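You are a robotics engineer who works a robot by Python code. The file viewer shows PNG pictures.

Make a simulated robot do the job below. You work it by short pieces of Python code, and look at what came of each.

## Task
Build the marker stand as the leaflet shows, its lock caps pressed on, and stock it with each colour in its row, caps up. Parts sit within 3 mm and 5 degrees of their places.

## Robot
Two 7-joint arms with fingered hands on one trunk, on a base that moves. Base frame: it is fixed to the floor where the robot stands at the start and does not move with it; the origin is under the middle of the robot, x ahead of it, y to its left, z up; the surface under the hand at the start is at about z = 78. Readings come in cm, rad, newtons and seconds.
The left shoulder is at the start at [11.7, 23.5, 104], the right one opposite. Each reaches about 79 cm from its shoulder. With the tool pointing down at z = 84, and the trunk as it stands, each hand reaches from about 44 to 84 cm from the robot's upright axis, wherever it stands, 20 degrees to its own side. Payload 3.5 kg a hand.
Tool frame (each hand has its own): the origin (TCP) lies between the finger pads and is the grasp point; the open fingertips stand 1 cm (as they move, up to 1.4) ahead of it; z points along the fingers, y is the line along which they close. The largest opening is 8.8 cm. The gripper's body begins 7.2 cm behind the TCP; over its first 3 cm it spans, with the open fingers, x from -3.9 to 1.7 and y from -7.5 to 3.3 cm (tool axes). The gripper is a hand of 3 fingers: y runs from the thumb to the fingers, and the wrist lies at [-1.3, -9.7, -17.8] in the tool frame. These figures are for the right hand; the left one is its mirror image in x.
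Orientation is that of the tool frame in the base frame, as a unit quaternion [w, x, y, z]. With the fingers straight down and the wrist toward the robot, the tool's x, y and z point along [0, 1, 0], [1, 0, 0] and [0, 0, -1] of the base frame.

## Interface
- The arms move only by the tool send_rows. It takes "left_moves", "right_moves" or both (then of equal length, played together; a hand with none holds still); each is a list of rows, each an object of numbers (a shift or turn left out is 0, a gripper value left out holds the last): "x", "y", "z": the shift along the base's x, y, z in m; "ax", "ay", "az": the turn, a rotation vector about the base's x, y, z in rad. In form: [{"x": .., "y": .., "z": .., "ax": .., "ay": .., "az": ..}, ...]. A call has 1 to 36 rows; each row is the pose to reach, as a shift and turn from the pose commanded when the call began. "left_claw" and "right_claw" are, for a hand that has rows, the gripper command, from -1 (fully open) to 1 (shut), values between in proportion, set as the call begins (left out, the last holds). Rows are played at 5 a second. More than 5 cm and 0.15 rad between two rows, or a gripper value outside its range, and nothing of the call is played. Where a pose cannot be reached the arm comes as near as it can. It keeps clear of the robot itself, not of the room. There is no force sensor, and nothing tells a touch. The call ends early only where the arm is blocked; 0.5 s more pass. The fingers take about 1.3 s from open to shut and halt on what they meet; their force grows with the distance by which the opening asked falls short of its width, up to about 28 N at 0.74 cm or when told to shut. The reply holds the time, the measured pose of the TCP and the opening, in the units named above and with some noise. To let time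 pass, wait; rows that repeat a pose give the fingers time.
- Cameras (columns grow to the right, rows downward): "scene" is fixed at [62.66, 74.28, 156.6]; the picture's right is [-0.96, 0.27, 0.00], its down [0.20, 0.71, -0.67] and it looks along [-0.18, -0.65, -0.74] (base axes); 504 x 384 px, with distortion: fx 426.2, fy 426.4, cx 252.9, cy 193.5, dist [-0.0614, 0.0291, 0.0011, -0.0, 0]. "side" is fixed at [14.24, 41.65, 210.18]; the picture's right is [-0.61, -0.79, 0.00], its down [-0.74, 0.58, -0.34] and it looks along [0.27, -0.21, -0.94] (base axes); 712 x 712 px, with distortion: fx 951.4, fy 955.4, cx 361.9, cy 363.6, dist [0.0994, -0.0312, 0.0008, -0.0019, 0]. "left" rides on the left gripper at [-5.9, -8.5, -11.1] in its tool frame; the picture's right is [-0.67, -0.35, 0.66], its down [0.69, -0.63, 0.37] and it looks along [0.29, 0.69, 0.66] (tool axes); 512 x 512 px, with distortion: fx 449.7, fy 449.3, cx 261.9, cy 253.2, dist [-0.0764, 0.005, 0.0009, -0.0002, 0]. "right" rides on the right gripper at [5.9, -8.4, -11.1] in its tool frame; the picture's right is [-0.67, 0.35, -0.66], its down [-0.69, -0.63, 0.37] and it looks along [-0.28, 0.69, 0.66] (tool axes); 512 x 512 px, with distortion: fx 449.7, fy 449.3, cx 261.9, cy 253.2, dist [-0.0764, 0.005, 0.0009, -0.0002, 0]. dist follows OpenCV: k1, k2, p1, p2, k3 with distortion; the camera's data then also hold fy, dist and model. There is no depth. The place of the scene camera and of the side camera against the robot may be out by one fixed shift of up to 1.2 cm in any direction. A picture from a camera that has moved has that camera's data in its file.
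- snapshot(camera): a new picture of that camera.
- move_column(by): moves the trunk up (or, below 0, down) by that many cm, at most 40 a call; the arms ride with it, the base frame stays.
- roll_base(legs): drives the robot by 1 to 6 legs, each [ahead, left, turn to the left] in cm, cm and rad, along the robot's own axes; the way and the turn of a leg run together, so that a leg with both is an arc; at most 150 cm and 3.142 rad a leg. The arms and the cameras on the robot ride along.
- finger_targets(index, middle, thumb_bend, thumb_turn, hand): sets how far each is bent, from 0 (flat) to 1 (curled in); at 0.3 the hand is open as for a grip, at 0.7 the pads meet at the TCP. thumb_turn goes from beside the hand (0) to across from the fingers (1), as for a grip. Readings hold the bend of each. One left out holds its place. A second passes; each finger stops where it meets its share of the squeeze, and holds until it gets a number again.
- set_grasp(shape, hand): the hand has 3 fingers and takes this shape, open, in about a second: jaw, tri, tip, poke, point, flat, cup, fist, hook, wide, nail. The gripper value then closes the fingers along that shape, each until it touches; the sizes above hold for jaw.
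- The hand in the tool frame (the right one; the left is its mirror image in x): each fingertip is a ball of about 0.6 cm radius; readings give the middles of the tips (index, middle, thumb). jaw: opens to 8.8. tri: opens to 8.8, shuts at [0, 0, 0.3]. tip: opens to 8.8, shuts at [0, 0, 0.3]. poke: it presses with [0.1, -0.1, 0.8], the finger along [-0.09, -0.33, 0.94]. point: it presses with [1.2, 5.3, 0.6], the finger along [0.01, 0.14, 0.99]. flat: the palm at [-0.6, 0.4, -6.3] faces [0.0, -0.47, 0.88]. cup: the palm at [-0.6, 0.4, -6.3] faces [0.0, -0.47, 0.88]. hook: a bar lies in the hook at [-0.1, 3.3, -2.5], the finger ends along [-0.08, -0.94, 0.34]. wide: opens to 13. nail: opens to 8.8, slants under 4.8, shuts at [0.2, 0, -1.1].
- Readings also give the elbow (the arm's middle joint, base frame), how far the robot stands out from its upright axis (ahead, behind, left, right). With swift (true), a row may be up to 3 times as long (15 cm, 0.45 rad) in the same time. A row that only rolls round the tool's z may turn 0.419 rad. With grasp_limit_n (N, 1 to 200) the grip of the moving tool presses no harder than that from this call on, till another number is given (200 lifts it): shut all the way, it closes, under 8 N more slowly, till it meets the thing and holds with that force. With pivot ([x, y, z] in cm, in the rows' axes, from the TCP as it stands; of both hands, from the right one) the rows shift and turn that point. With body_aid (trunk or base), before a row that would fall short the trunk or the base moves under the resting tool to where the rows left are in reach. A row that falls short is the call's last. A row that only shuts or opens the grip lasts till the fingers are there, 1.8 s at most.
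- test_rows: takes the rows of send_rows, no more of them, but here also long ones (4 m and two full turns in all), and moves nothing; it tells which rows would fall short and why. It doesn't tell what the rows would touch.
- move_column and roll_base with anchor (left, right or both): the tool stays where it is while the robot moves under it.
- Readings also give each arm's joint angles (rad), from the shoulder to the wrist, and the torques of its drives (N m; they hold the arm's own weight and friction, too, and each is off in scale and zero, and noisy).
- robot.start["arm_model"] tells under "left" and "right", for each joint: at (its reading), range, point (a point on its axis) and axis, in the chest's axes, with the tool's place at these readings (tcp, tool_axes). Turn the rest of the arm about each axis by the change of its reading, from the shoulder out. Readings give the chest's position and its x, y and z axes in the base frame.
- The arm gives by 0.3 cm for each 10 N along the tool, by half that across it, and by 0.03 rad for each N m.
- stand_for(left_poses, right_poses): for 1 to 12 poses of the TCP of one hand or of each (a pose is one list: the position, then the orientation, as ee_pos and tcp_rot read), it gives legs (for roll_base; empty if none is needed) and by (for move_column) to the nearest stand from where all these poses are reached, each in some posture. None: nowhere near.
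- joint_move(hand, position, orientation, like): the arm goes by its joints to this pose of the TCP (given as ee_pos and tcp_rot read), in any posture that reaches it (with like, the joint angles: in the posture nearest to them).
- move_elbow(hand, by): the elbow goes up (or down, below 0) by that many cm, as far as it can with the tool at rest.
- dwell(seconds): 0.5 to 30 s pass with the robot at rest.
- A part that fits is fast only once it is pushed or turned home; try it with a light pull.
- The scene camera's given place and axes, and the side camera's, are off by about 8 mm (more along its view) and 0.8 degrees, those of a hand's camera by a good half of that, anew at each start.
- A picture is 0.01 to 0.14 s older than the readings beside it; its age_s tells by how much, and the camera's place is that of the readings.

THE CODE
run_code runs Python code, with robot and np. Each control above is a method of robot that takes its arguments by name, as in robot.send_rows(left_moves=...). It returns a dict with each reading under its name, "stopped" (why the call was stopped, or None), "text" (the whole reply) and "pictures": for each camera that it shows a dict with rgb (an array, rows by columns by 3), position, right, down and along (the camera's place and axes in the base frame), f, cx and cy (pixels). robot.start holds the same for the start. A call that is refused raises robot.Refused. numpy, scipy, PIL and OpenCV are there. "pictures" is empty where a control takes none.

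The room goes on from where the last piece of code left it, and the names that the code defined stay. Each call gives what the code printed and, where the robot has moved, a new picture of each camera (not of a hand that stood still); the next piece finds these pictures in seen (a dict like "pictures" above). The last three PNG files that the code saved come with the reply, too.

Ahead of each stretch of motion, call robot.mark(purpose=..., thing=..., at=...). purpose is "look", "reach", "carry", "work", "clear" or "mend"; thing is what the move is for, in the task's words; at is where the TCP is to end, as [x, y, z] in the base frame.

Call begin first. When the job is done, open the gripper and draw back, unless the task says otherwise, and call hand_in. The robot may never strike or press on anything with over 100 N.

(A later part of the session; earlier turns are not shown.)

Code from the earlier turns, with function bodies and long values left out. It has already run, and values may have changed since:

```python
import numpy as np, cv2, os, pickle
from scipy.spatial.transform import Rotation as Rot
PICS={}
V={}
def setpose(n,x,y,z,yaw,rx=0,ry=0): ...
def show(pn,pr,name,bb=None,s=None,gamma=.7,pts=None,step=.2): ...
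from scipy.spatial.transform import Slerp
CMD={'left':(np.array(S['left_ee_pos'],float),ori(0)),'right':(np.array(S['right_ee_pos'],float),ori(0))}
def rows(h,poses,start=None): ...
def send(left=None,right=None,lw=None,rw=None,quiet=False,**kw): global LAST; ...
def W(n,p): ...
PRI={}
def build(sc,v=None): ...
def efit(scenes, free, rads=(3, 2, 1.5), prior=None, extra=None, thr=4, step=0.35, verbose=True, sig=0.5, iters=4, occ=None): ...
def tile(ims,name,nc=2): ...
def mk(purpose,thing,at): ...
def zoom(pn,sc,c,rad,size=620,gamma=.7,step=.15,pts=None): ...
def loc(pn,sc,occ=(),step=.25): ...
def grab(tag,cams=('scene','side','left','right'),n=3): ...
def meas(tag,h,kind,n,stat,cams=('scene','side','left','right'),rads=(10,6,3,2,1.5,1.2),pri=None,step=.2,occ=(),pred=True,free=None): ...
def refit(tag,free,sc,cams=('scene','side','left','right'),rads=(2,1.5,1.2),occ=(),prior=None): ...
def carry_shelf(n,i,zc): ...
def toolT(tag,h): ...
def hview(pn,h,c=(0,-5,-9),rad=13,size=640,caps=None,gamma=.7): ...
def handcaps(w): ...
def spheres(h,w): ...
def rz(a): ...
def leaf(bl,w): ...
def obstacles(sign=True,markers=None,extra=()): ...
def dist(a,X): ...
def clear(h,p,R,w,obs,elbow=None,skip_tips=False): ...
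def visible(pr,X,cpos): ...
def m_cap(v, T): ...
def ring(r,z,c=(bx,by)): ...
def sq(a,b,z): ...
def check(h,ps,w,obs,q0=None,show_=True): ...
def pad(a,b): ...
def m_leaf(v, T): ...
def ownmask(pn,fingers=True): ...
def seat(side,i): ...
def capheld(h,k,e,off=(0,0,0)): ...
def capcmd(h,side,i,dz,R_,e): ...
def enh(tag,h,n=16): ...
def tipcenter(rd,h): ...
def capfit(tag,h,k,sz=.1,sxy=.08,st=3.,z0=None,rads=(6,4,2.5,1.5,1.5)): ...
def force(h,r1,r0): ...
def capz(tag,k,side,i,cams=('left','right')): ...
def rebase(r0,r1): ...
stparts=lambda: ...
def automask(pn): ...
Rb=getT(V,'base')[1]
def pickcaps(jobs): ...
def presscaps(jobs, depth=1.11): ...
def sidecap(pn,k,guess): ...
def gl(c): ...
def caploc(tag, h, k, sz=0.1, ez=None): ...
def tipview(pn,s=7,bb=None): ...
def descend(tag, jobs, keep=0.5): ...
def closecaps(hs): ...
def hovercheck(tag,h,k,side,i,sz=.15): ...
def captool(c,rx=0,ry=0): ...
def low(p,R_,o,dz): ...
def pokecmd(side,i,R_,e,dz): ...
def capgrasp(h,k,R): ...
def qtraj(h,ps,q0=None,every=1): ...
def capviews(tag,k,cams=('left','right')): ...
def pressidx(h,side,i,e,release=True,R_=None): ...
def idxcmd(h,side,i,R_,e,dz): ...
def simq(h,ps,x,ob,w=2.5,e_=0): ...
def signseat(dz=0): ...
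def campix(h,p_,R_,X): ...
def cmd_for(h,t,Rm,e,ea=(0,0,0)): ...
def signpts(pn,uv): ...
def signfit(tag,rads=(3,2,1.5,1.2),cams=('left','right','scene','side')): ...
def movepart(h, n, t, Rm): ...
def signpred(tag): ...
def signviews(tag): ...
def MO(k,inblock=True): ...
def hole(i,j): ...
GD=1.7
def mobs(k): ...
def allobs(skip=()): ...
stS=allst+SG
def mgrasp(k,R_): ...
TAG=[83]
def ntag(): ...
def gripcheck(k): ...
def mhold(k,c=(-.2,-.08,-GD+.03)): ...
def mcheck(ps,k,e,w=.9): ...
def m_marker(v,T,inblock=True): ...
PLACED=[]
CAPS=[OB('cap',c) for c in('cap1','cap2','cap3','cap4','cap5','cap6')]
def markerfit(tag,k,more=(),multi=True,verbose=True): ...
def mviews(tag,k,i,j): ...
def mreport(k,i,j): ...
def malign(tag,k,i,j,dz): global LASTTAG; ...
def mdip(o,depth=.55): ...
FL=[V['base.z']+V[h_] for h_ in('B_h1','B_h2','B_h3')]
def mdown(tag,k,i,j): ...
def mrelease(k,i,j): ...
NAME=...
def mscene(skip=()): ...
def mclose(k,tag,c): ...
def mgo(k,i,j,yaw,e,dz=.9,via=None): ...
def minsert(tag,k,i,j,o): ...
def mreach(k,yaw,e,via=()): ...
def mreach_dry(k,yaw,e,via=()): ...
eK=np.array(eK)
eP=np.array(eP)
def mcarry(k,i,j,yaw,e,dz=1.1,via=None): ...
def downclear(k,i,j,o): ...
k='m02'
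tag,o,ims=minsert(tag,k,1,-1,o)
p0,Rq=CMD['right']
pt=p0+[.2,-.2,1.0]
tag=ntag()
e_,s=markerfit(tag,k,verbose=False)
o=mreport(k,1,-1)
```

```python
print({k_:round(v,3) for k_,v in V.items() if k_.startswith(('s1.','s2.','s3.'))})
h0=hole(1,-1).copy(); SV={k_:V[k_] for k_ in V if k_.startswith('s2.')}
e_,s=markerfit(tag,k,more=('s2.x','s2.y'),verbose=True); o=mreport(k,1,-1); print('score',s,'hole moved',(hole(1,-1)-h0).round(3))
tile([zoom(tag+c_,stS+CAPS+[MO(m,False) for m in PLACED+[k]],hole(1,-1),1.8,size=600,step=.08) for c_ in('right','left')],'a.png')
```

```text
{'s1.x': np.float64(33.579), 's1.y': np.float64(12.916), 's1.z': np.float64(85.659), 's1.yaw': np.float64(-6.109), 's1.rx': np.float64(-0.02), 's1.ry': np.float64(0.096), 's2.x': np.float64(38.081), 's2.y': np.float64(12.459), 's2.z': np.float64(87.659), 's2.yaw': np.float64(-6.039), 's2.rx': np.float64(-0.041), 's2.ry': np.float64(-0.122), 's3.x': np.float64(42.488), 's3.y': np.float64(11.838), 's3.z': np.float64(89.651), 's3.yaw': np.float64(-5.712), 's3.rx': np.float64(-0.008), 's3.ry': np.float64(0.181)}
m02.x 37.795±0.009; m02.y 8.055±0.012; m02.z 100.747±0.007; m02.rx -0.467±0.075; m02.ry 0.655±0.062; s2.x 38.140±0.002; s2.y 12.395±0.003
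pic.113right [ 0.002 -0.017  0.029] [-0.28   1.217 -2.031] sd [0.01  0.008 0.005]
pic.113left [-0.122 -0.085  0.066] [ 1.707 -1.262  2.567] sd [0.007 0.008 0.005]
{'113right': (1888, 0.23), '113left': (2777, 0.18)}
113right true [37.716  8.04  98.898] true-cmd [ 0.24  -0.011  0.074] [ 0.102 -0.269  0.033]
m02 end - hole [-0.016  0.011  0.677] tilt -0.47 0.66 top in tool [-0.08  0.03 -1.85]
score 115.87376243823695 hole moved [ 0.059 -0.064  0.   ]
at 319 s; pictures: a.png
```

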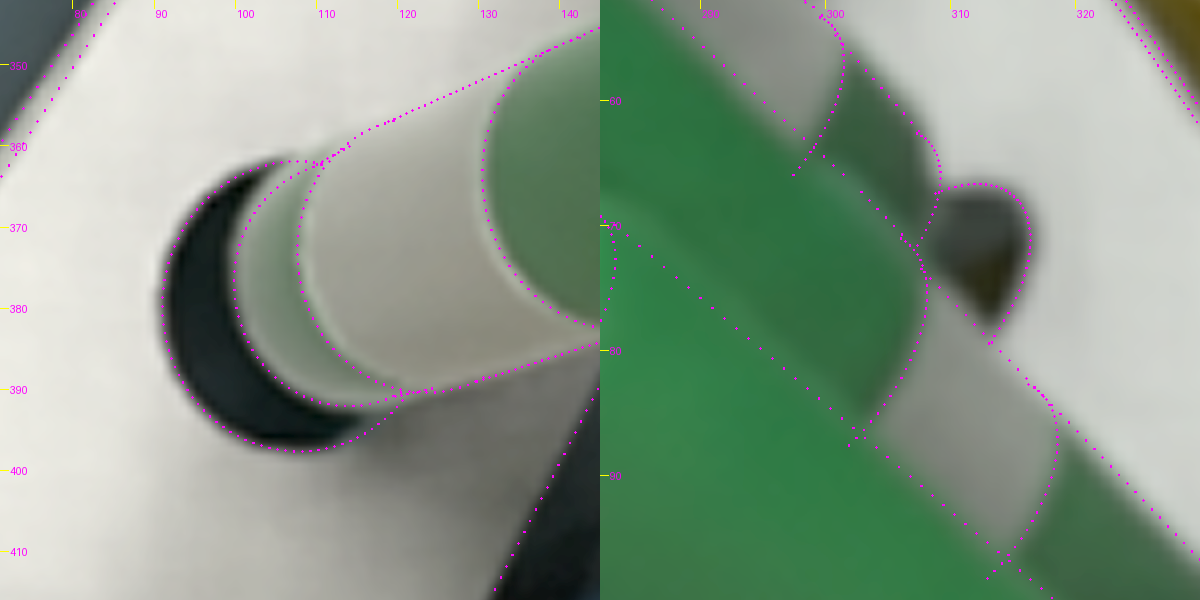

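```python
def mdip(o,depth=.55):
    p0_,Rq=CMD['right']; g=p0_-o*[1,1,0]
    return send(right=[(g,Rq),(g-[0,0,max(o[2]-.3,0)],Rq),(g-[0,0,max(o[2]-.05,0)],Rq),(g-[0,0,o[2]+depth*.45],Rq),(g-[0,0,o[2]+depth],Rq)])
mk('carry',NAME[k],np.r_[hole(1,-1)[:2],FL[1]+V['M_L']-GD])
tag,o,ims=minsert(tag,k,1,-1,o); tile(ims,'a.png')
```

```text
right t=320.1 [37.71  8.08 97.74] err [0.218 0.039 0.144] [ 0.09 -0.24 -0.02] w 1.03 tips [[0.49, 1.14, 0.35], [-0.81, 0.99, 0.36], [0.1, -1.11, 0.17]] 
   q [1.663, 1.07, -0.829, 2.267, 2.231, -1.4, 0.463] tq [10.81, 2.86, 5.04, -1.9, 0.07, 0.27, 0.13] elb [30.41, -28.62, 107.45]
114right true [37.815  8.088 97.682] true-cmd [0.323 0.047 0.086] [ 0.148 -0.258 -0.009]
m02 end - hole [ 0.101 -0.    -0.557] tilt -0.85 0.51 top in tool [-0.06  0.06 -1.83]
force [ 0.5  0.3 -0.3] score 106.73215094427158
right t=321.7 [37.59  7.74 93.28] err [ 0.293 -0.144  0.245] [-0.3   0.23 -0.13] w 1.04 tips [[0.49, 1.14, 0.35], [-0.81, 0.99, 0.36], [-0.03, -1.08, 0.17]] 
   q [1.534, 1.068, -0.857, 2.328, 2.08, -1.339, 0.435] tq [9.96, 3.98, 5.32, -1.33, 0.13, 0.2, 0.07] elb [29.91, -29.09, 104.54]
force [ 0.8  1.7 -0.9]
m02 end over floor [-0.08 -0.21  0.1 ] tilt -0.39 0.09
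at 325 s; pictures: scene, right, side, a.png
```

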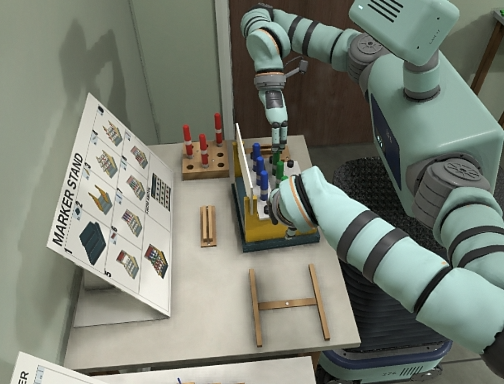

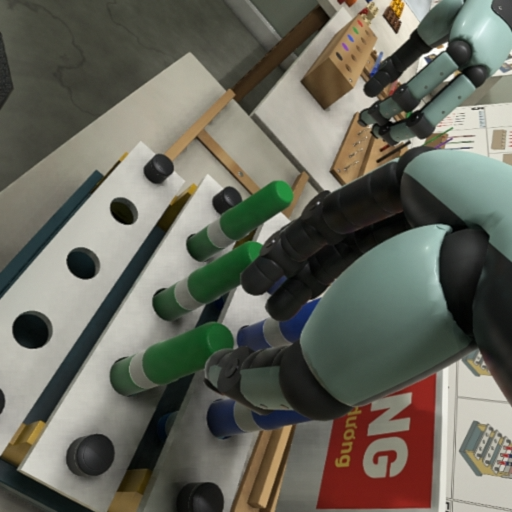

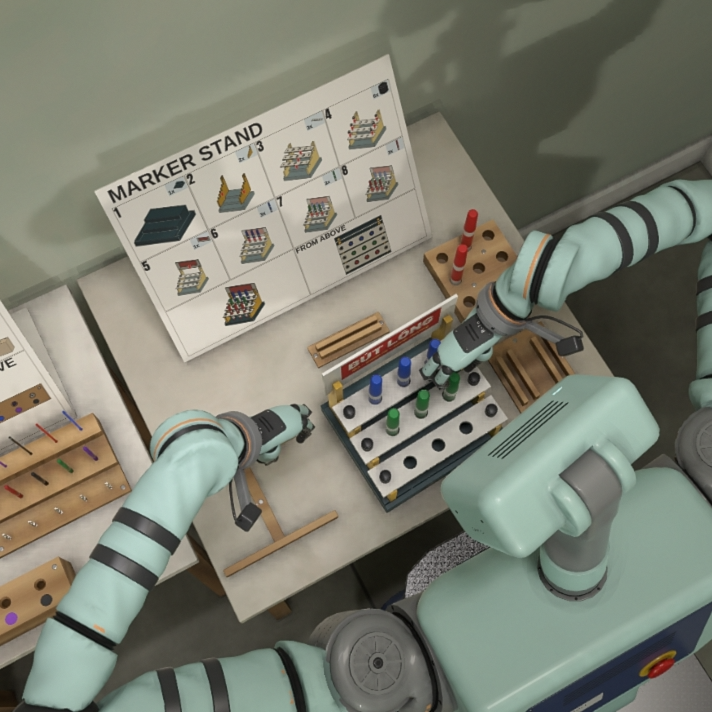

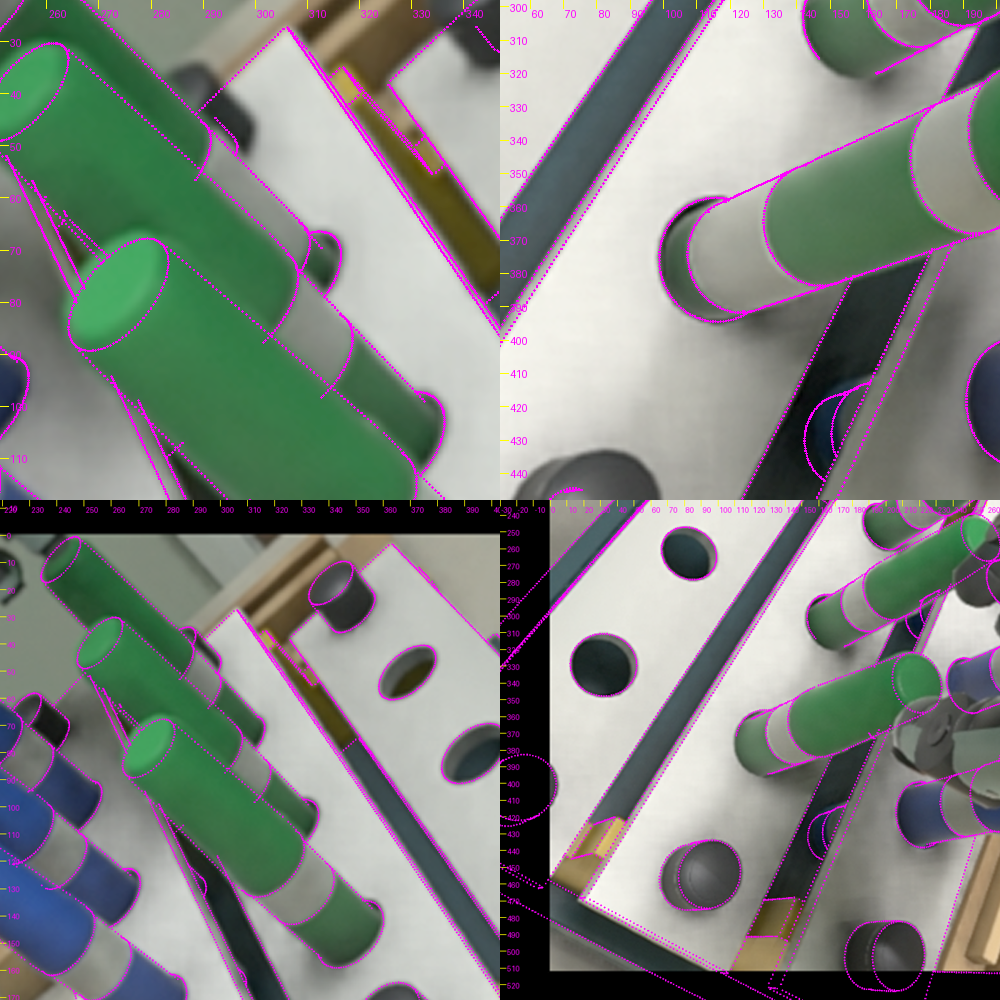

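```python
tg=str(TAG[0] if isinstance(TAG,list) else TAG); print(TAG, [p for p in PICS][-6:])
def refit(tg,extra=()):
    pns=[tg+'left',tg+'right']; sc=stS+CAPS+[MO(m,False) for m in PLACED]; pp=[]
    for pn in pns: pp+=loc(pn,sc)
    fr=['s%d.%s'%(n,a) for n in(1,2,3) for a in('x','y','yaw')]+[m+'.'+a for m in PLACED for a in('x','y','rx','ry')]
    pr={**PRI,**{f:(.1 if f[-2:] in('.x','.y') else (.3 if f.endswith('yaw') else 1.)) for f in fr}}
    old={f:V[f] for f in fr}
    efit({pn:sc for pn in pns},fr+pp,rads=(3,2,1.5),step=.2,prior=pr,verbose=False,iters=3)
    print({f:round(float(V[f]-old[f]),2) for f in fr if abs(V[f]-old[f])>.03})
tg=[p for p in PICS if p.endswith('left')][-1][:-4]; refit(tg)
print(CMD['right'][0])
for yaw in (55,65,75):
    mreach_dry('m22',yaw,eK,via=[[38,1,97.2]])
```

```text
[116] ['113right', '114left', '114right', '115left', '115right', '115side']
{'s1.yaw': -0.08, 's2.y': -0.07, 's2.yaw': -0.11, 's3.yaw': 0.13, 'm21.x': 0.03, 'm21.y': -0.21, 'm21.rx': 3.11, 'm21.ry': 0.57, 'm12.x': 0.09, 'm12.y': -0.15, 'm12.rx': 2.45, 'm12.ry': 1.09, 'm00.y': -0.18, 'm00.rx': 1.9, 'm00.ry': -0.19, 'm20.y': 0.04, 'm20.rx': -0.29, 'm11.x': 0.04, 'm11.y': -0.05, 'm11.rx': 0.54, 'm11.ry': 0.29, 'm02.rx': -0.27}
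[37.297  7.884 96.635]
55 rows 11 clear (0.86, 'm02', 0) (1.48, 'm00', 3) margin 0.21 [ 1.13  1.49 -0.7   2.01  2.2  -1.22 -0.04] [ 17.1 -36.5 104.8] final (4.09, 'm10', 4)
65 rows 11 clear (0.86, 'm02', 0) (1.53, 'm00', 3) margin 0.22 [ 1.13  1.44 -0.67  1.94  2.33 -1.35 -0.21] [ 18.2 -36.1 103.7] final (3.9, 'm10', 4)
75 rows 11 clear (0.86, 'm02', 0) (1.58, 'm00', 3) margin 0.22 [ 1.15  1.38 -0.65  1.87  2.44 -1.49 -0.35] [ 19.6 -35.6 102.7] final (3.89, 'm10', 4)
at 325 s; pictures: none, as the robot has not moved
```

```python
for m in PLACED: print(m,[round(float(V[m+'.'+a]),2) for a in('x','y','z','rx','ry')])
sc=stS+CAPS+[MO(m,False) for m in PLACED]
tile([zoom('115left',sc,W('m12',[0,0,-3]),8,size=640,step=.08),zoom('115right',sc,W('m12',[0,0,-3]),8,size=640,step=.08),zoom('115side',sc,W('m12',[0,0,-3]),9,size=640,step=.15)],'a.png')
```

```text
m21 [43.0, 16.07, 97.03, 3.6, 1.06]
m12 [42.59, 11.75, 97.01, 1.72, 0.63]
m00 [42.06, 7.33, 97.02, 0.63, 0.02]
m20 [38.68, 16.93, 94.99, -1.16, 0.31]
m11 [38.19, 12.33, 95.01, -0.32, 0.03]
m02 [37.6, 7.83, 95.02, -0.65, 0.11]
at 325 s; pictures: a.png
```

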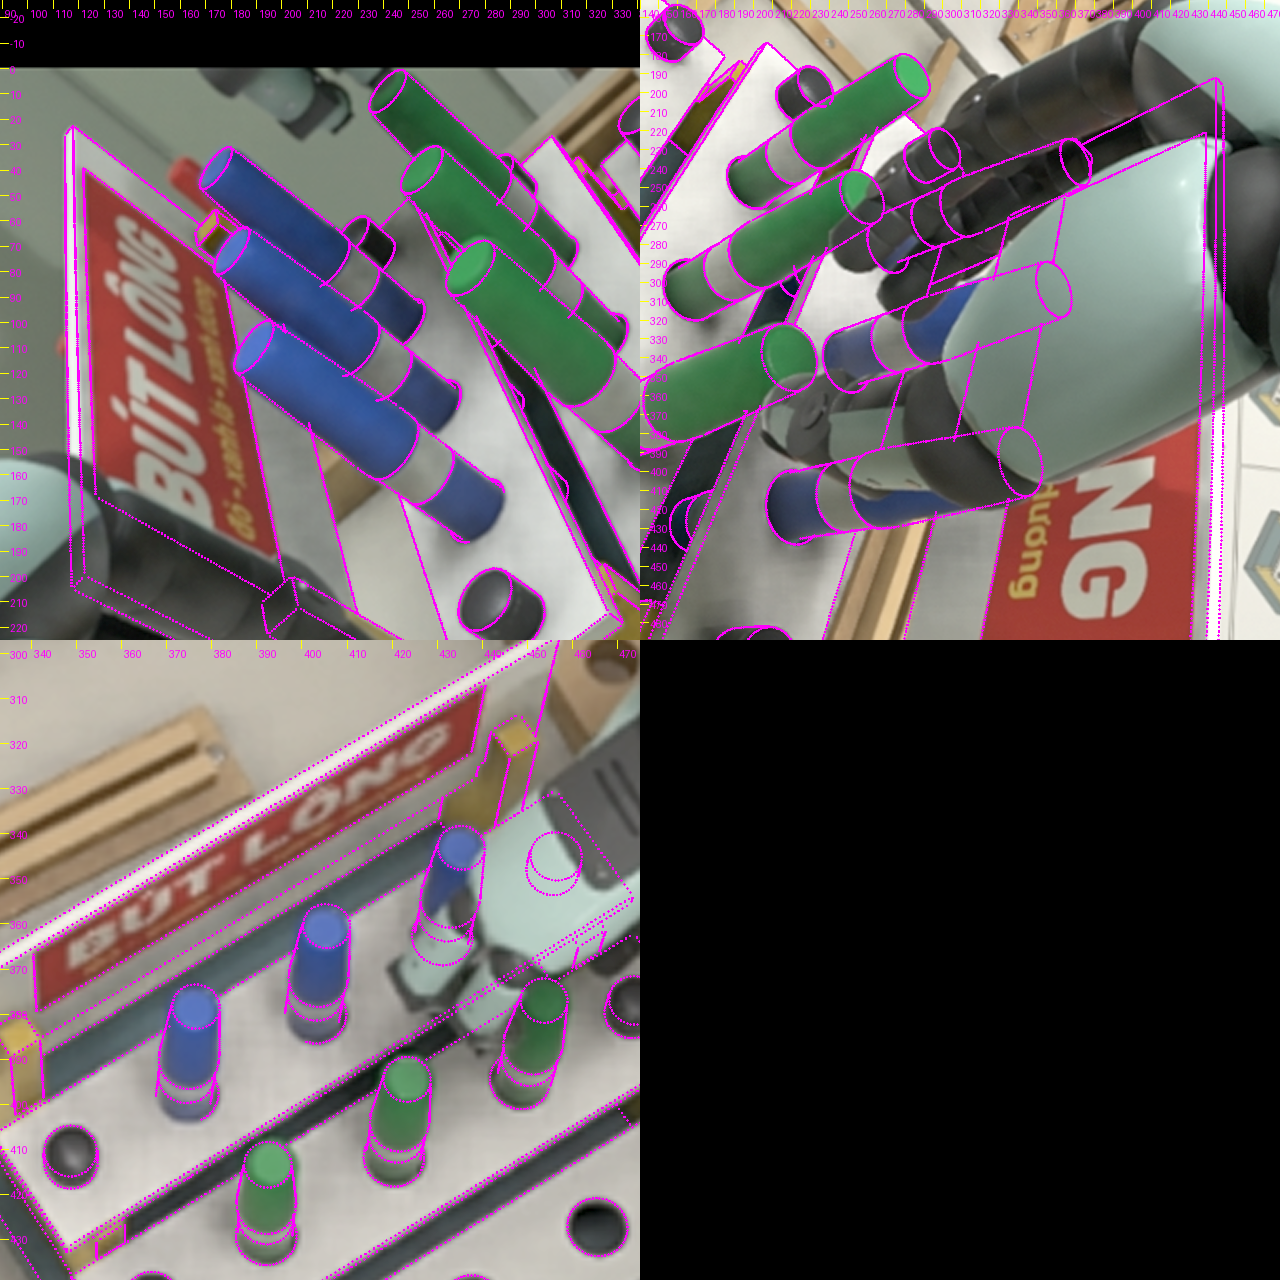

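```python
for m,ij in (('m21',(2,1)),('m12',(2,0)),('m00',(2,-1))): setpose(m,*hole(*ij)[:2],FL[2]+V['M_L']+.07,0)
pns=['115left','115right','115side']; sc=stS+CAPS+[MO(m,False) for m in PLACED]
fr=[m+'.'+a for m in PLACED[:3] for a in('x','y','rx','ry')]; pr={**PRI,**{f:(.05 if f[-2:] in('.x','.y') else .15) for f in fr}}
efit({pn:sc for pn in pns},fr,rads=(2,1.5),step=.2,prior=pr,verbose=False,iters=1)
for m in PLACED: print(m,[round(float(V[m+'.'+a]),2) for a in('x','y','z','rx','ry')])
k='m22'; tag,e_,c=mreach(k,66,eK,via=[[38,1,97.2]])
show(tag+'right',build(mscene()),'a.png',bb=[60,180,380,500],s=2.5,gamma=.6)
```

```text
m21 [42.94, 16.26, 97.02, 0.18, 0.09]
m12 [42.54, 11.84, 97.02, 0.2, 0.06]
m00 [42.05, 7.36, 97.02, 0.29, -0.01]
m20 [38.68, 16.93, 94.99, -1.16, 0.31]
m11 [38.19, 12.33, 95.01, -0.32, 0.03]
m02 [37.6, 7.83, 95.02, -0.65, 0.11]
rows 11 clear (0.86, 'm02', 0) (1.54, 'm00', 3) margin 0.22 [ 1.13  1.43 -0.67  1.93  2.34 -1.36 -0.23] [ 18.4 -36.1 103.6]
right t=327.2 [ 46.47 -13.31  89.52] err [ 0.198 -0.049  0.055] [-0.25 -0.06 -0.13] w 2.32 tips [[0.52, 1.83, 0.39], [-0.91, 1.8, 0.38], [0.02, -1.89, 0.31]] 
   q [1.131, 1.443, -0.658, 1.939, 2.347, -1.363, -0.225] tq [8.74, 6.64, 5.85, -0.72, 0.18, 0.33, 0.03] elb [18.21, -35.98, 103.67]
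116right true [ 46.49  -13.26   89.657] true-cmd [0.218 0.    0.192] [-0.251 -0.288 -0.11 ]
marker in tool [-0.13  -0.019  0.073]
at 327 s; pictures: scene, right, side, a.png
```

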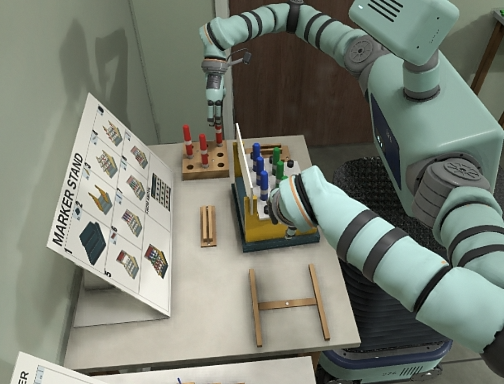

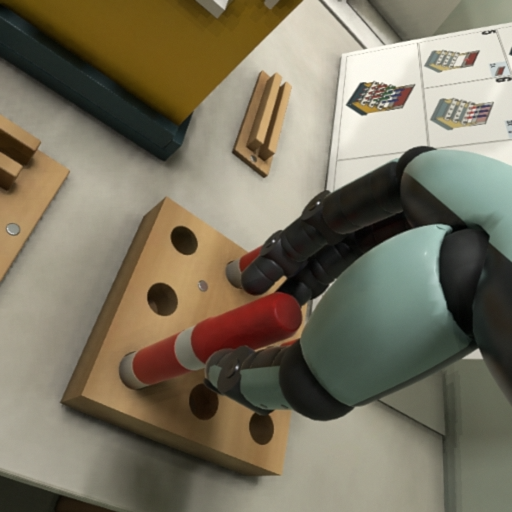

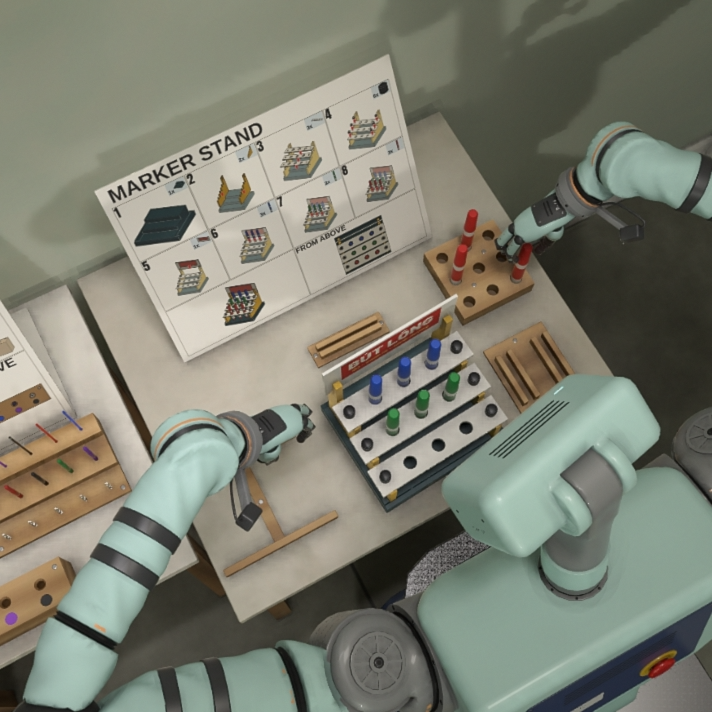

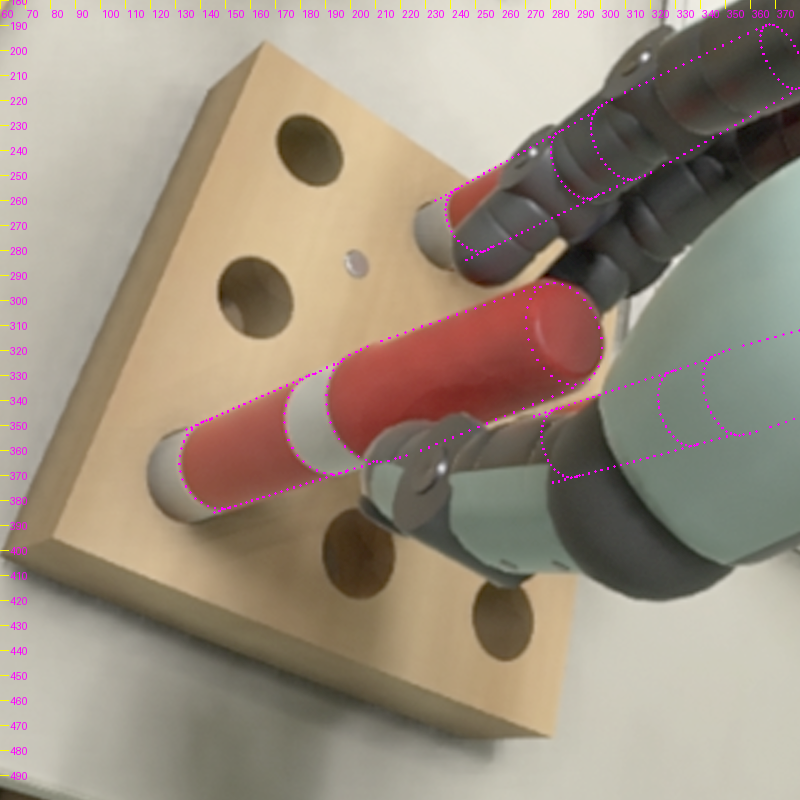

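```python
tc,ims=mclose(k,tag,c)
def lowvia(i,j,lift=7.,over=2.6,dx=-1.2):
    def f(p0,Rq,hv,Rp):
        mid=hole(i,-1)+Rb@[dx,-7.,0]; Rm=Slerp([0,1],Rot.concatenate([Rq,Rp]))(.6)
        return [(p0+[0,0,3],Rq,1.5),(p0+[0,0,lift],Rq,4.),(np.r_[mid[:2],hv[2]+over],Rm,4.),(hv+Rb@[-.2,-1.5,1.5],Rp,4.),(hv,Rp,1.5)]
    return f
for yaw in (76,80,84):
    ps=mcarry(k,0,1,yaw,eP,.9,lowvia(0,1)); mcheck(ps,k,eP)
print(np.array([p for p,_ in ps]).round(1))
tile(ims,'a.png')
```

```text
right t=328.4 [ 46.62 -13.38  89.49] err [ 0.348 -0.119  0.025] [-0.27 -0.18 -0.24] w 0.77 tips [[0.54, 1.07, 0.36], [-1.04, 0.97, 0.35], [-0.09, -1.06, 0.23]] 
   q [1.131, 1.442, -0.658, 1.937, 2.346, -1.363, -0.225] tq [9.03, 7.49, 6.2, -0.34, 0.22, 0.31, 0.08] elb [18.21, -35.98, 103.67]
tips centre [-0.194  0.129  1.193]
rows 15 marker (0.58, 's1', 14) hand (3.35, 'm20', 3) margin 0.03 [ 1.88  0.78 -1.    2.29  1.97 -1.34  0.88] [ 36.  -20.3 110.1]
rows 15 marker (0.58, 's1', 14) hand (3.42, 'm20', 3) margin 0.05 [ 1.86  0.77 -0.99  2.27  2.01 -1.34  0.78] [ 36.1 -20.3 109.6]
rows 15 marker (0.58, 's1', 14) hand (3.5, 'm20', 3) margin 0.06 [ 1.84  0.77 -0.97  2.25  2.06 -1.34  0.68] [ 36.2 -20.3 109.1]
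[[ 46.3 -13.3  90.2]
 [ 46.3 -13.3  91.6]
 [ 46.3 -13.3  94.1]
 [ 45.2 -12.2  96.6]
 [ 42.5  -9.6  97.3]
 [ 39.8  -6.9  98. ]
 [ 37.1  -4.3  98.6]
 [ 34.4  -1.6  99.2]
 [ 31.9   1.1  99.8]
 [ 31.6   4.6  99.8]
 [ 32.2   8.4  99.5]
 [ 32.8  12.2  99.2]
 [ 33.3  15.6  98.8]
 [ 33.6  17.   97.9]
 [ 33.8  17.5  97.4]]
at 328 s; pictures: scene, right, side, a.png
```

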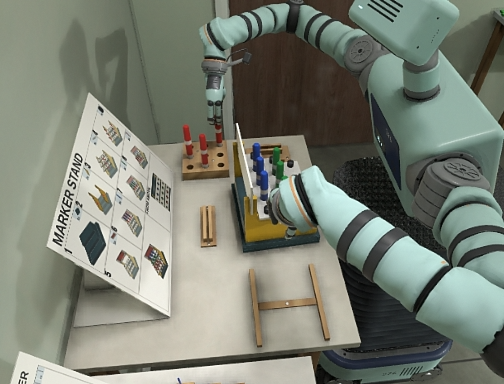

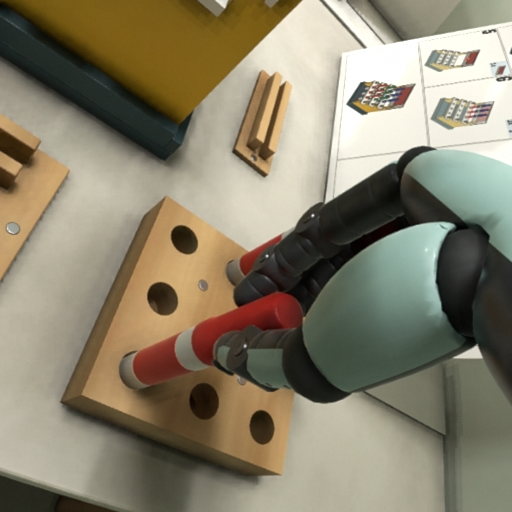

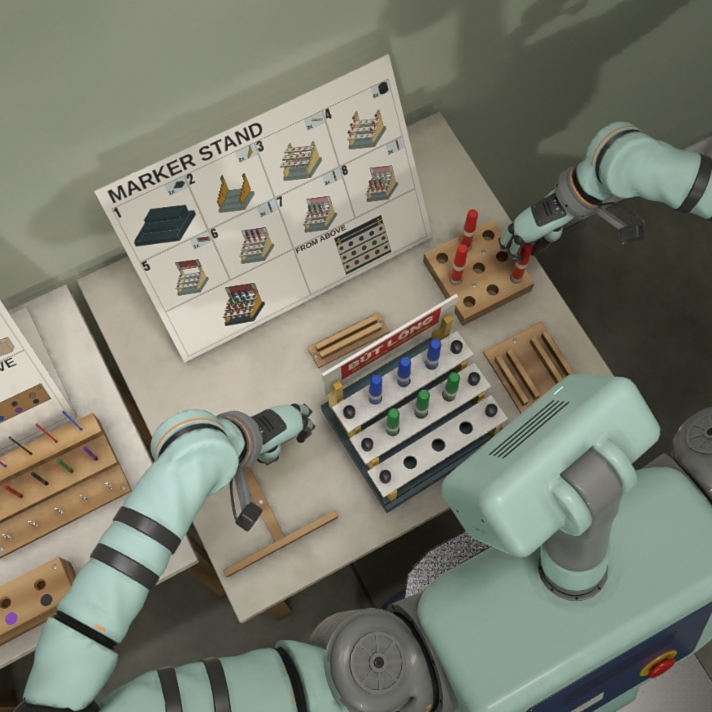

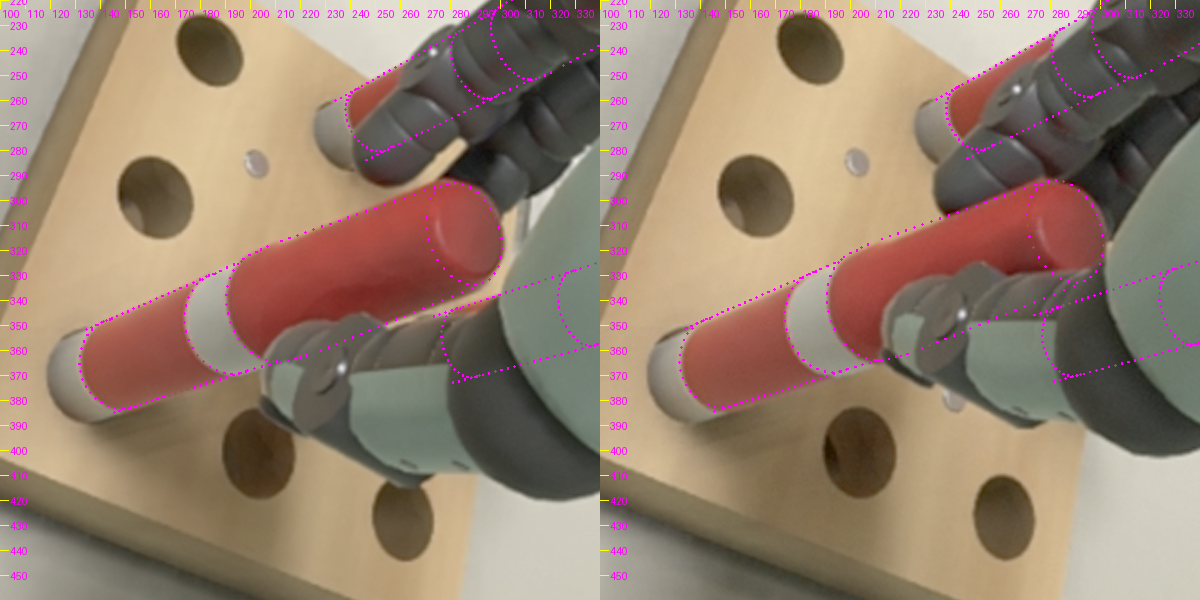

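```python
print([n for n,_ in allobs([k])])
def mgo(k,i,j,yaw,e,dz=.9,via=None):
    ps=mcarry(k,i,j,yaw,e,dz,via); c,mm=mcheck(ps,k,e)
    assert c>.2 and mm>.03 and 'every row' in robot.test_rows(right_moves=rows('right',ps))['text']
    mk('carry',NAME[k],ps[-1][0]); r=send(right=ps)
    tag=ntag(); grab(tag,('left','right')); h0=hole(i,j); e_,s=markerfit(tag,k,more=('s%d.x'%(i+1),'s%d.y'%(i+1)),verbose=False); o=mreport(k,i,j); print('score',s,'hole moved',(hole(i,j)-h0).round(3))
    return tag,o,[zoom(tag+c,stS+CAPS+[MO(m,False) for m in PLACED+[k]],W(k,[0,0,-11]),3.5,size=600,step=.08) for c in('left','right')]
ps=mcarry(k,0,1,80,eP,.9,lowvia(0,1,over=3.,dx=.1)); c_,mm=mcheck(ps,k,eP)
assert c_>.5 and mm>.06
tag,o,i2=mgo(k,0,1,80,eP,via=lowvia(0,1,over=3.,dx=.1)); tile(i2,'a.png')
```

```text
['base', 'base', 'base', 'base', 'base', 'base', 'base', 'base', 'p1', 'p1', 'p1', 'p1', 'p1', 'p1', 'p2', 'p2', 'p2', 'p2', 'p2', 'p2', 's1', 's2', 's3', 'sign', 'sign', 'sign', 'sign', 'block', 'leaflet', 'nleaflet', 'refills', 'refills', 'wall', 'penblock', 'caps', 'caps', 'caps', 'caps', 'caps', 'caps', 'm00', 'm00', 'm01', 'm01', 'm10', 'm10', 'm11', 'm11', 'm20', 'm20', 'm21', 'm21', 'm02', 'm02', 'm12', 'm12']
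rows 15 marker (0.58, 's1', 14) hand (3.42, 'm20', 3) margin 0.09 [ 1.86  0.77 -0.98  2.27  2.01 -1.34  0.78] [ 36.1 -20.3 109.6]
rows 15 marker (0.58, 's1', 14) hand (3.42, 'm20', 3) margin 0.09 [ 1.86  0.77 -0.98  2.27  2.01 -1.34  0.78] [ 36.1 -20.3 109.6]
right t=331.9 [34.1  17.37 97.46] err [ 0.34  -0.146  0.07 ] [-0.09  0.24  0.02] w 0.88 tips [[0.66, 0.98, 0.35], [-0.9, 0.9, 0.44], [0.01, -1.11, 0.25]] 
   q [1.866, 0.785, -0.981, 2.271, 2.03, -1.339, 0.777] tq [10.43, 3.2, 5.48, -1.65, -0.11, 0.27, 0.05] elb [36.18, -20.77, 109.98]
118right true [34.07  17.356 97.432] true-cmd [ 0.31  -0.16   0.042] [-0.136  0.072  0.111]
m22 end - hole [-0.194 -0.295  1.105] tilt -1.31 1.57 top in tool [-0.14  0.01 -1.73]
score 153.97884950804132 hole moved [ 0.009 -0.009  0.   ]
at 332 s; pictures: scene, right, side, a.png
```

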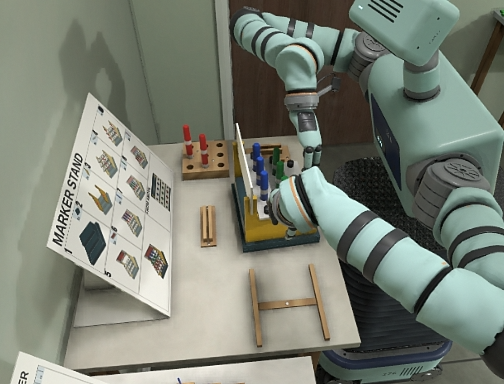

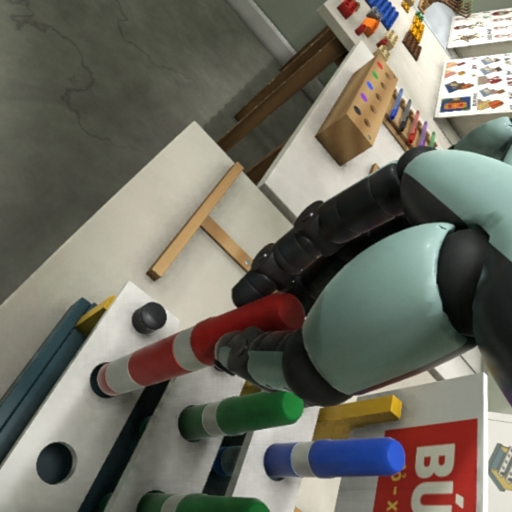

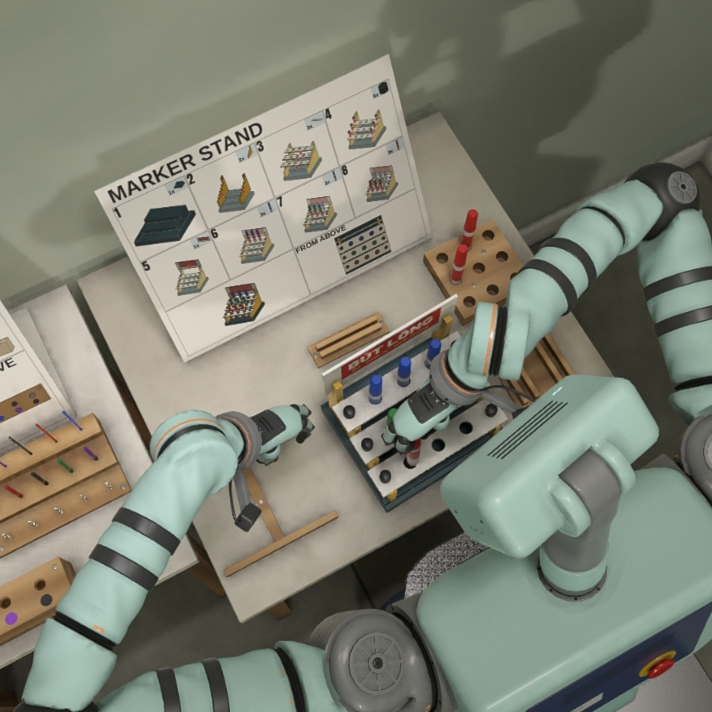

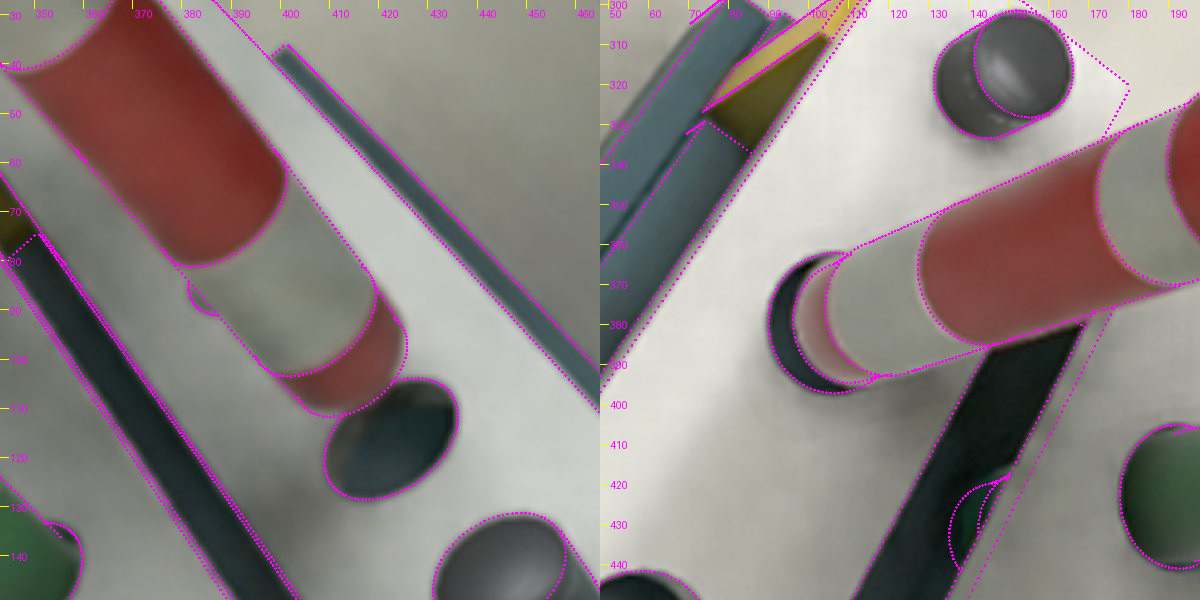

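```python
assert downclear(k,0,1,o)>.05
tag,o,ims=minsert(tag,k,0,1,o); tile(ims,'a.png')
```

```text
room (2.41, 'm20', 3)
right t=333.3 [34.13 17.73 95.73] err [ 0.175 -0.08  -0.004] [0.02 0.23 0.02] w 0.88 tips [[0.66, 0.98, 0.35], [-0.9, 0.9, 0.44], [0.01, -1.11, 0.25]] 
   q [1.833, 0.764, -1.011, 2.283, 1.96, -1.325, 0.785] tq [10.54, 2.41, 5.24, -1.31, -0.08, 0.27, 0.11] elb [36.17, -20.05, 108.65]
119right true [34.187 17.715 95.665] true-cmd [ 0.233 -0.096 -0.07 ] [-0.025 -0.028  0.111]
m22 end - hole [-0.065  0.087 -0.677] tilt -1.21 1.59 top in tool [-0.16  0.02 -1.72]
force [ 0.4 -0.8  1.2] score 139.62584311691728
right t=335.0 [34.02 17.49 91.34] err [ 0.297 -0.007  0.071] [0.17 0.32 0.04] w 0.88 tips [[0.66, 0.98, 0.35], [-0.9, 0.9, 0.44], [0.01, -1.11, 0.25]] 
   q [1.709, 0.757, -1.066, 2.356, 1.754, -1.283, 0.798] tq [10.95, 2.26, 4.85, -1.12, 0.04, 0.07, 0.1] elb [36.13, -20.91, 104.99]
force [0.3 1.3 0.5]
m22 end over floor [-0.02 -0.1   0.1 ] tilt -0.71 0.14
at 337 s; pictures: scene, right, side, a.png
```

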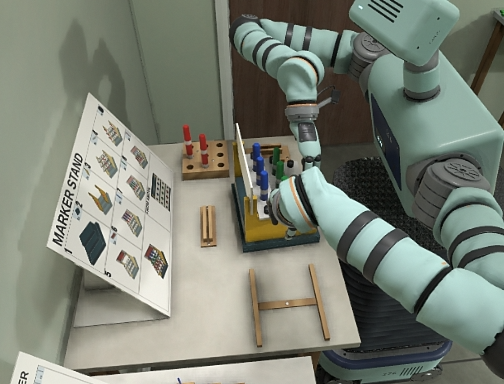

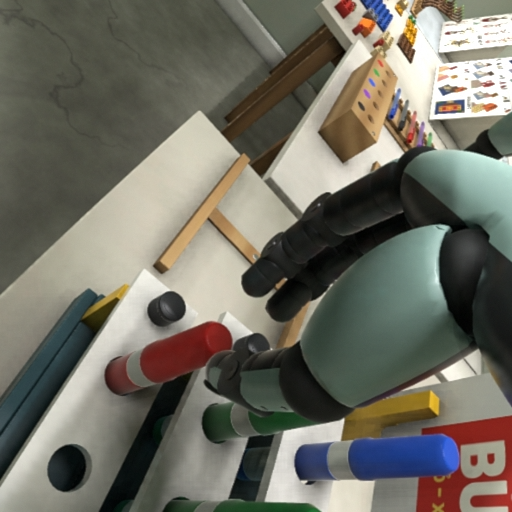

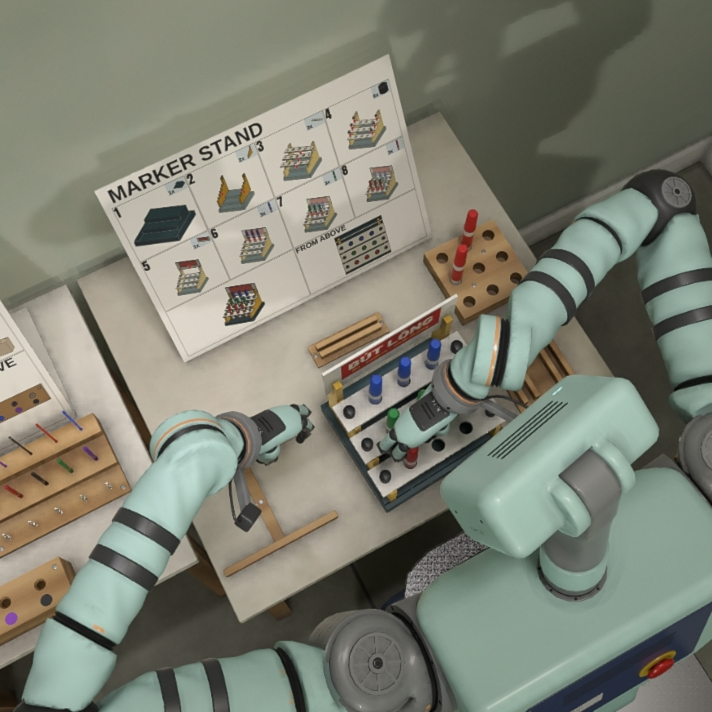

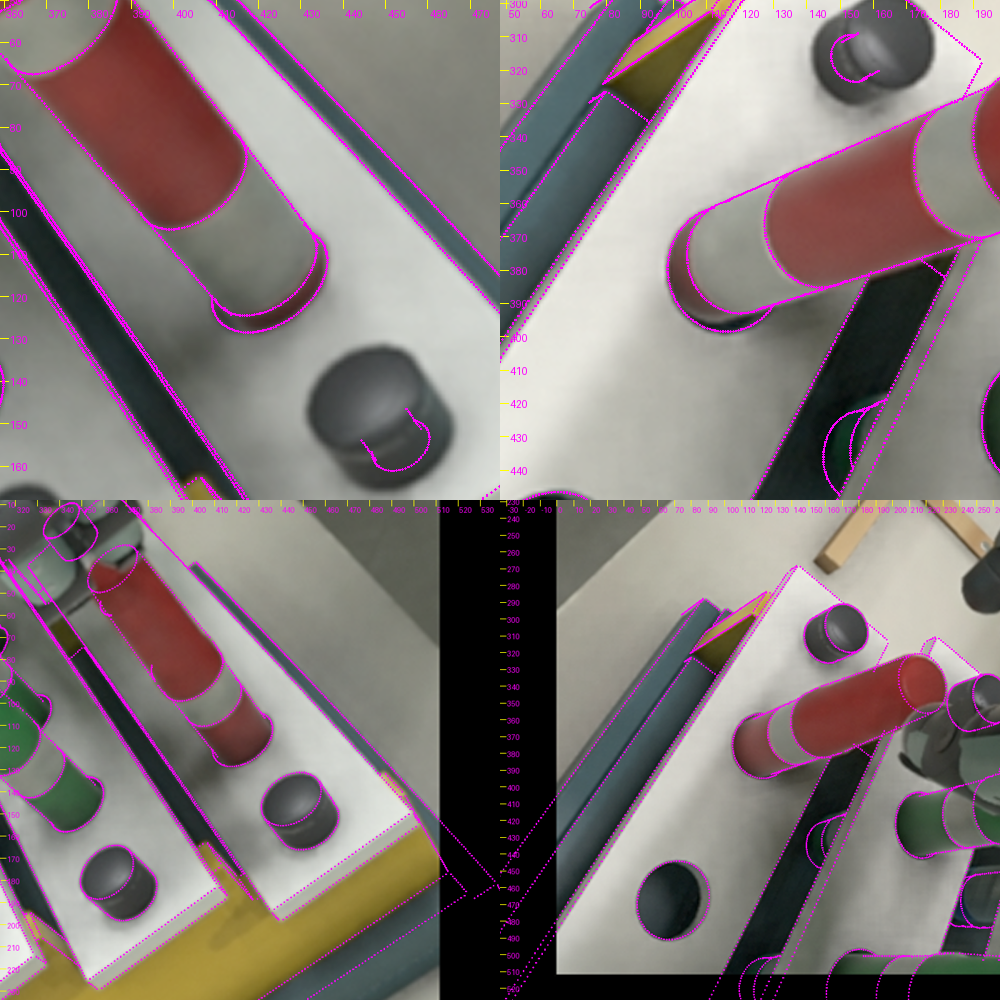

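```python
print(CMD['right'][0])
for via in ([[34.2,11,97.6],[38.5,0,97.8]],[[34.5,10,97.8],[41,-2,97.5]]):
  for yaw in (55,65,75):
    mreach_dry('m10',yaw,eK,via=via)
```

```text
[33.723 17.497 94.869]
55 rows 14 clear (0.64, 'sign', 1) (0.06, 'sign', 4) margin 0.12 [ 1.37  1.23 -0.87  1.9   2.04 -1.27  0.16] [ 25.1 -32.9 103.1] final (3.76, 'm01', 7)
65 rows 14 clear (0.43, 'sign', 4) (0.06, 'sign', 4) margin 0.13 [ 1.35  1.18 -0.83  1.82  2.17 -1.37 -0.04] [ 25.9 -32.3 102.2] final (3.31, 'm01', 7)
75 rows 14 clear (0.06, 'sign', 4) (0.28, 'sign', 4) margin 0.14 [ 1.35  1.13 -0.8   1.74  2.3  -1.49 -0.21] [ 26.9 -31.5 101.5] final (2.87, 'm01', 7)
55 rows 14 clear (1.07, 'sign', 4) (0.45, 'sign', 4) margin 0.13 [ 1.37  1.23 -0.87  1.9   2.04 -1.27  0.16] [ 25.1 -32.9 103.1] final (3.76, 'm01', 7)
65 rows 14 clear (1.05, 'sign', 4) (0.3, 'sign', 4) margin 0.14 [ 1.35  1.18 -0.83  1.82  2.18 -1.36 -0.04] [ 25.9 -32.3 102.2] final (3.31, 'm01', 7)
75 rows 14 clear (0.75, 'sign', 4) (0.34, 'sign', 4) margin 0.14 [ 1.35  1.13 -0.8   1.74  2.3  -1.49 -0.21] [ 26.9 -31.5 101.5] final (2.87, 'm01', 7)
at 337 s; pictures: none, as the robot has not moved
```

```python
for via in ([[34.5,10,97.8],[41.5,-4,97.3]],[[34.5,10,97.8],[43,-5,96.8]]):
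  for yaw in (62,70):
    mreach_dry('m10',yaw,eK,via=via)
```

```text
62 rows 14 clear (1.45, 'sign', 4) (1.27, 'sign', 4) margin 0.14 [ 1.36  1.2  -0.84  1.84  2.13 -1.33  0.02] [ 25.6 -32.5 102.5] final (3.45, 'm01', 7)
70 rows 14 clear (1.63, 'sign', 4) (1.23, 'sign', 4) margin 0.14 [ 1.35  1.16 -0.81  1.78  2.24 -1.42 -0.13] [ 26.4 -31.9 101.8] final (3.09, 'm01', 7)
62 rows 14 clear (0.79, 'sign', 4) (0.94, 'sign', 4) margin 0.14 [ 1.36  1.2  -0.84  1.84  2.14 -1.33  0.02] [ 25.6 -32.5 102.5] final (3.45, 'm01', 7)
70 rows 14 clear (0.99, 'sign', 4) (0.84, 'sign', 4) margin 0.14 [ 1.35  1.16 -0.82  1.78  2.24 -1.42 -0.13] [ 26.4 -31.9 101.8] final (3.09, 'm01', 7)
at 337 s; pictures: none, as the robot has not moved
```

```python
k='m10'; tag,e_,c=mreach(k,70,eK-[.07,-.05,0],via=[[34.5,10,97.8],[41.5,-4,97.3]])
show(tag+'right',build(mscene()),'a.png',bb=[60,180,380,500],s=2.5,gamma=.6)
```

```text
rows 14 clear (1.66, 'm22', 0) (1.24, 'sign', 4) margin 0.14 [ 1.35  1.15 -0.81  1.78  2.24 -1.42 -0.13] [ 26.4 -31.9 101.8]
right t=340.4 [51.81 -6.28 89.58] err [ 0.149 -0.122  0.115] [ 0.19 -0.27  0.08] w 2.34 tips [[0.49, 1.73, 0.31], [-0.93, 1.83, 0.42], [0.03, -1.89, 0.21]] 
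   q [1.354, 1.162, -0.803, 1.785, 2.248, -1.429, -0.126] tq [11.7, 5.52, 6.26, 0.1, 0.16, 0.28, 0.11] elb [26.32, -31.96, 101.64]
121right true [51.821 -6.139 89.601] true-cmd [0.16  0.019 0.136] [ 0.064 -0.432 -0.1  ]
marker in tool [-0.107 -0.002  0.017]
at 340 s; pictures: scene, right, side, a.png
```

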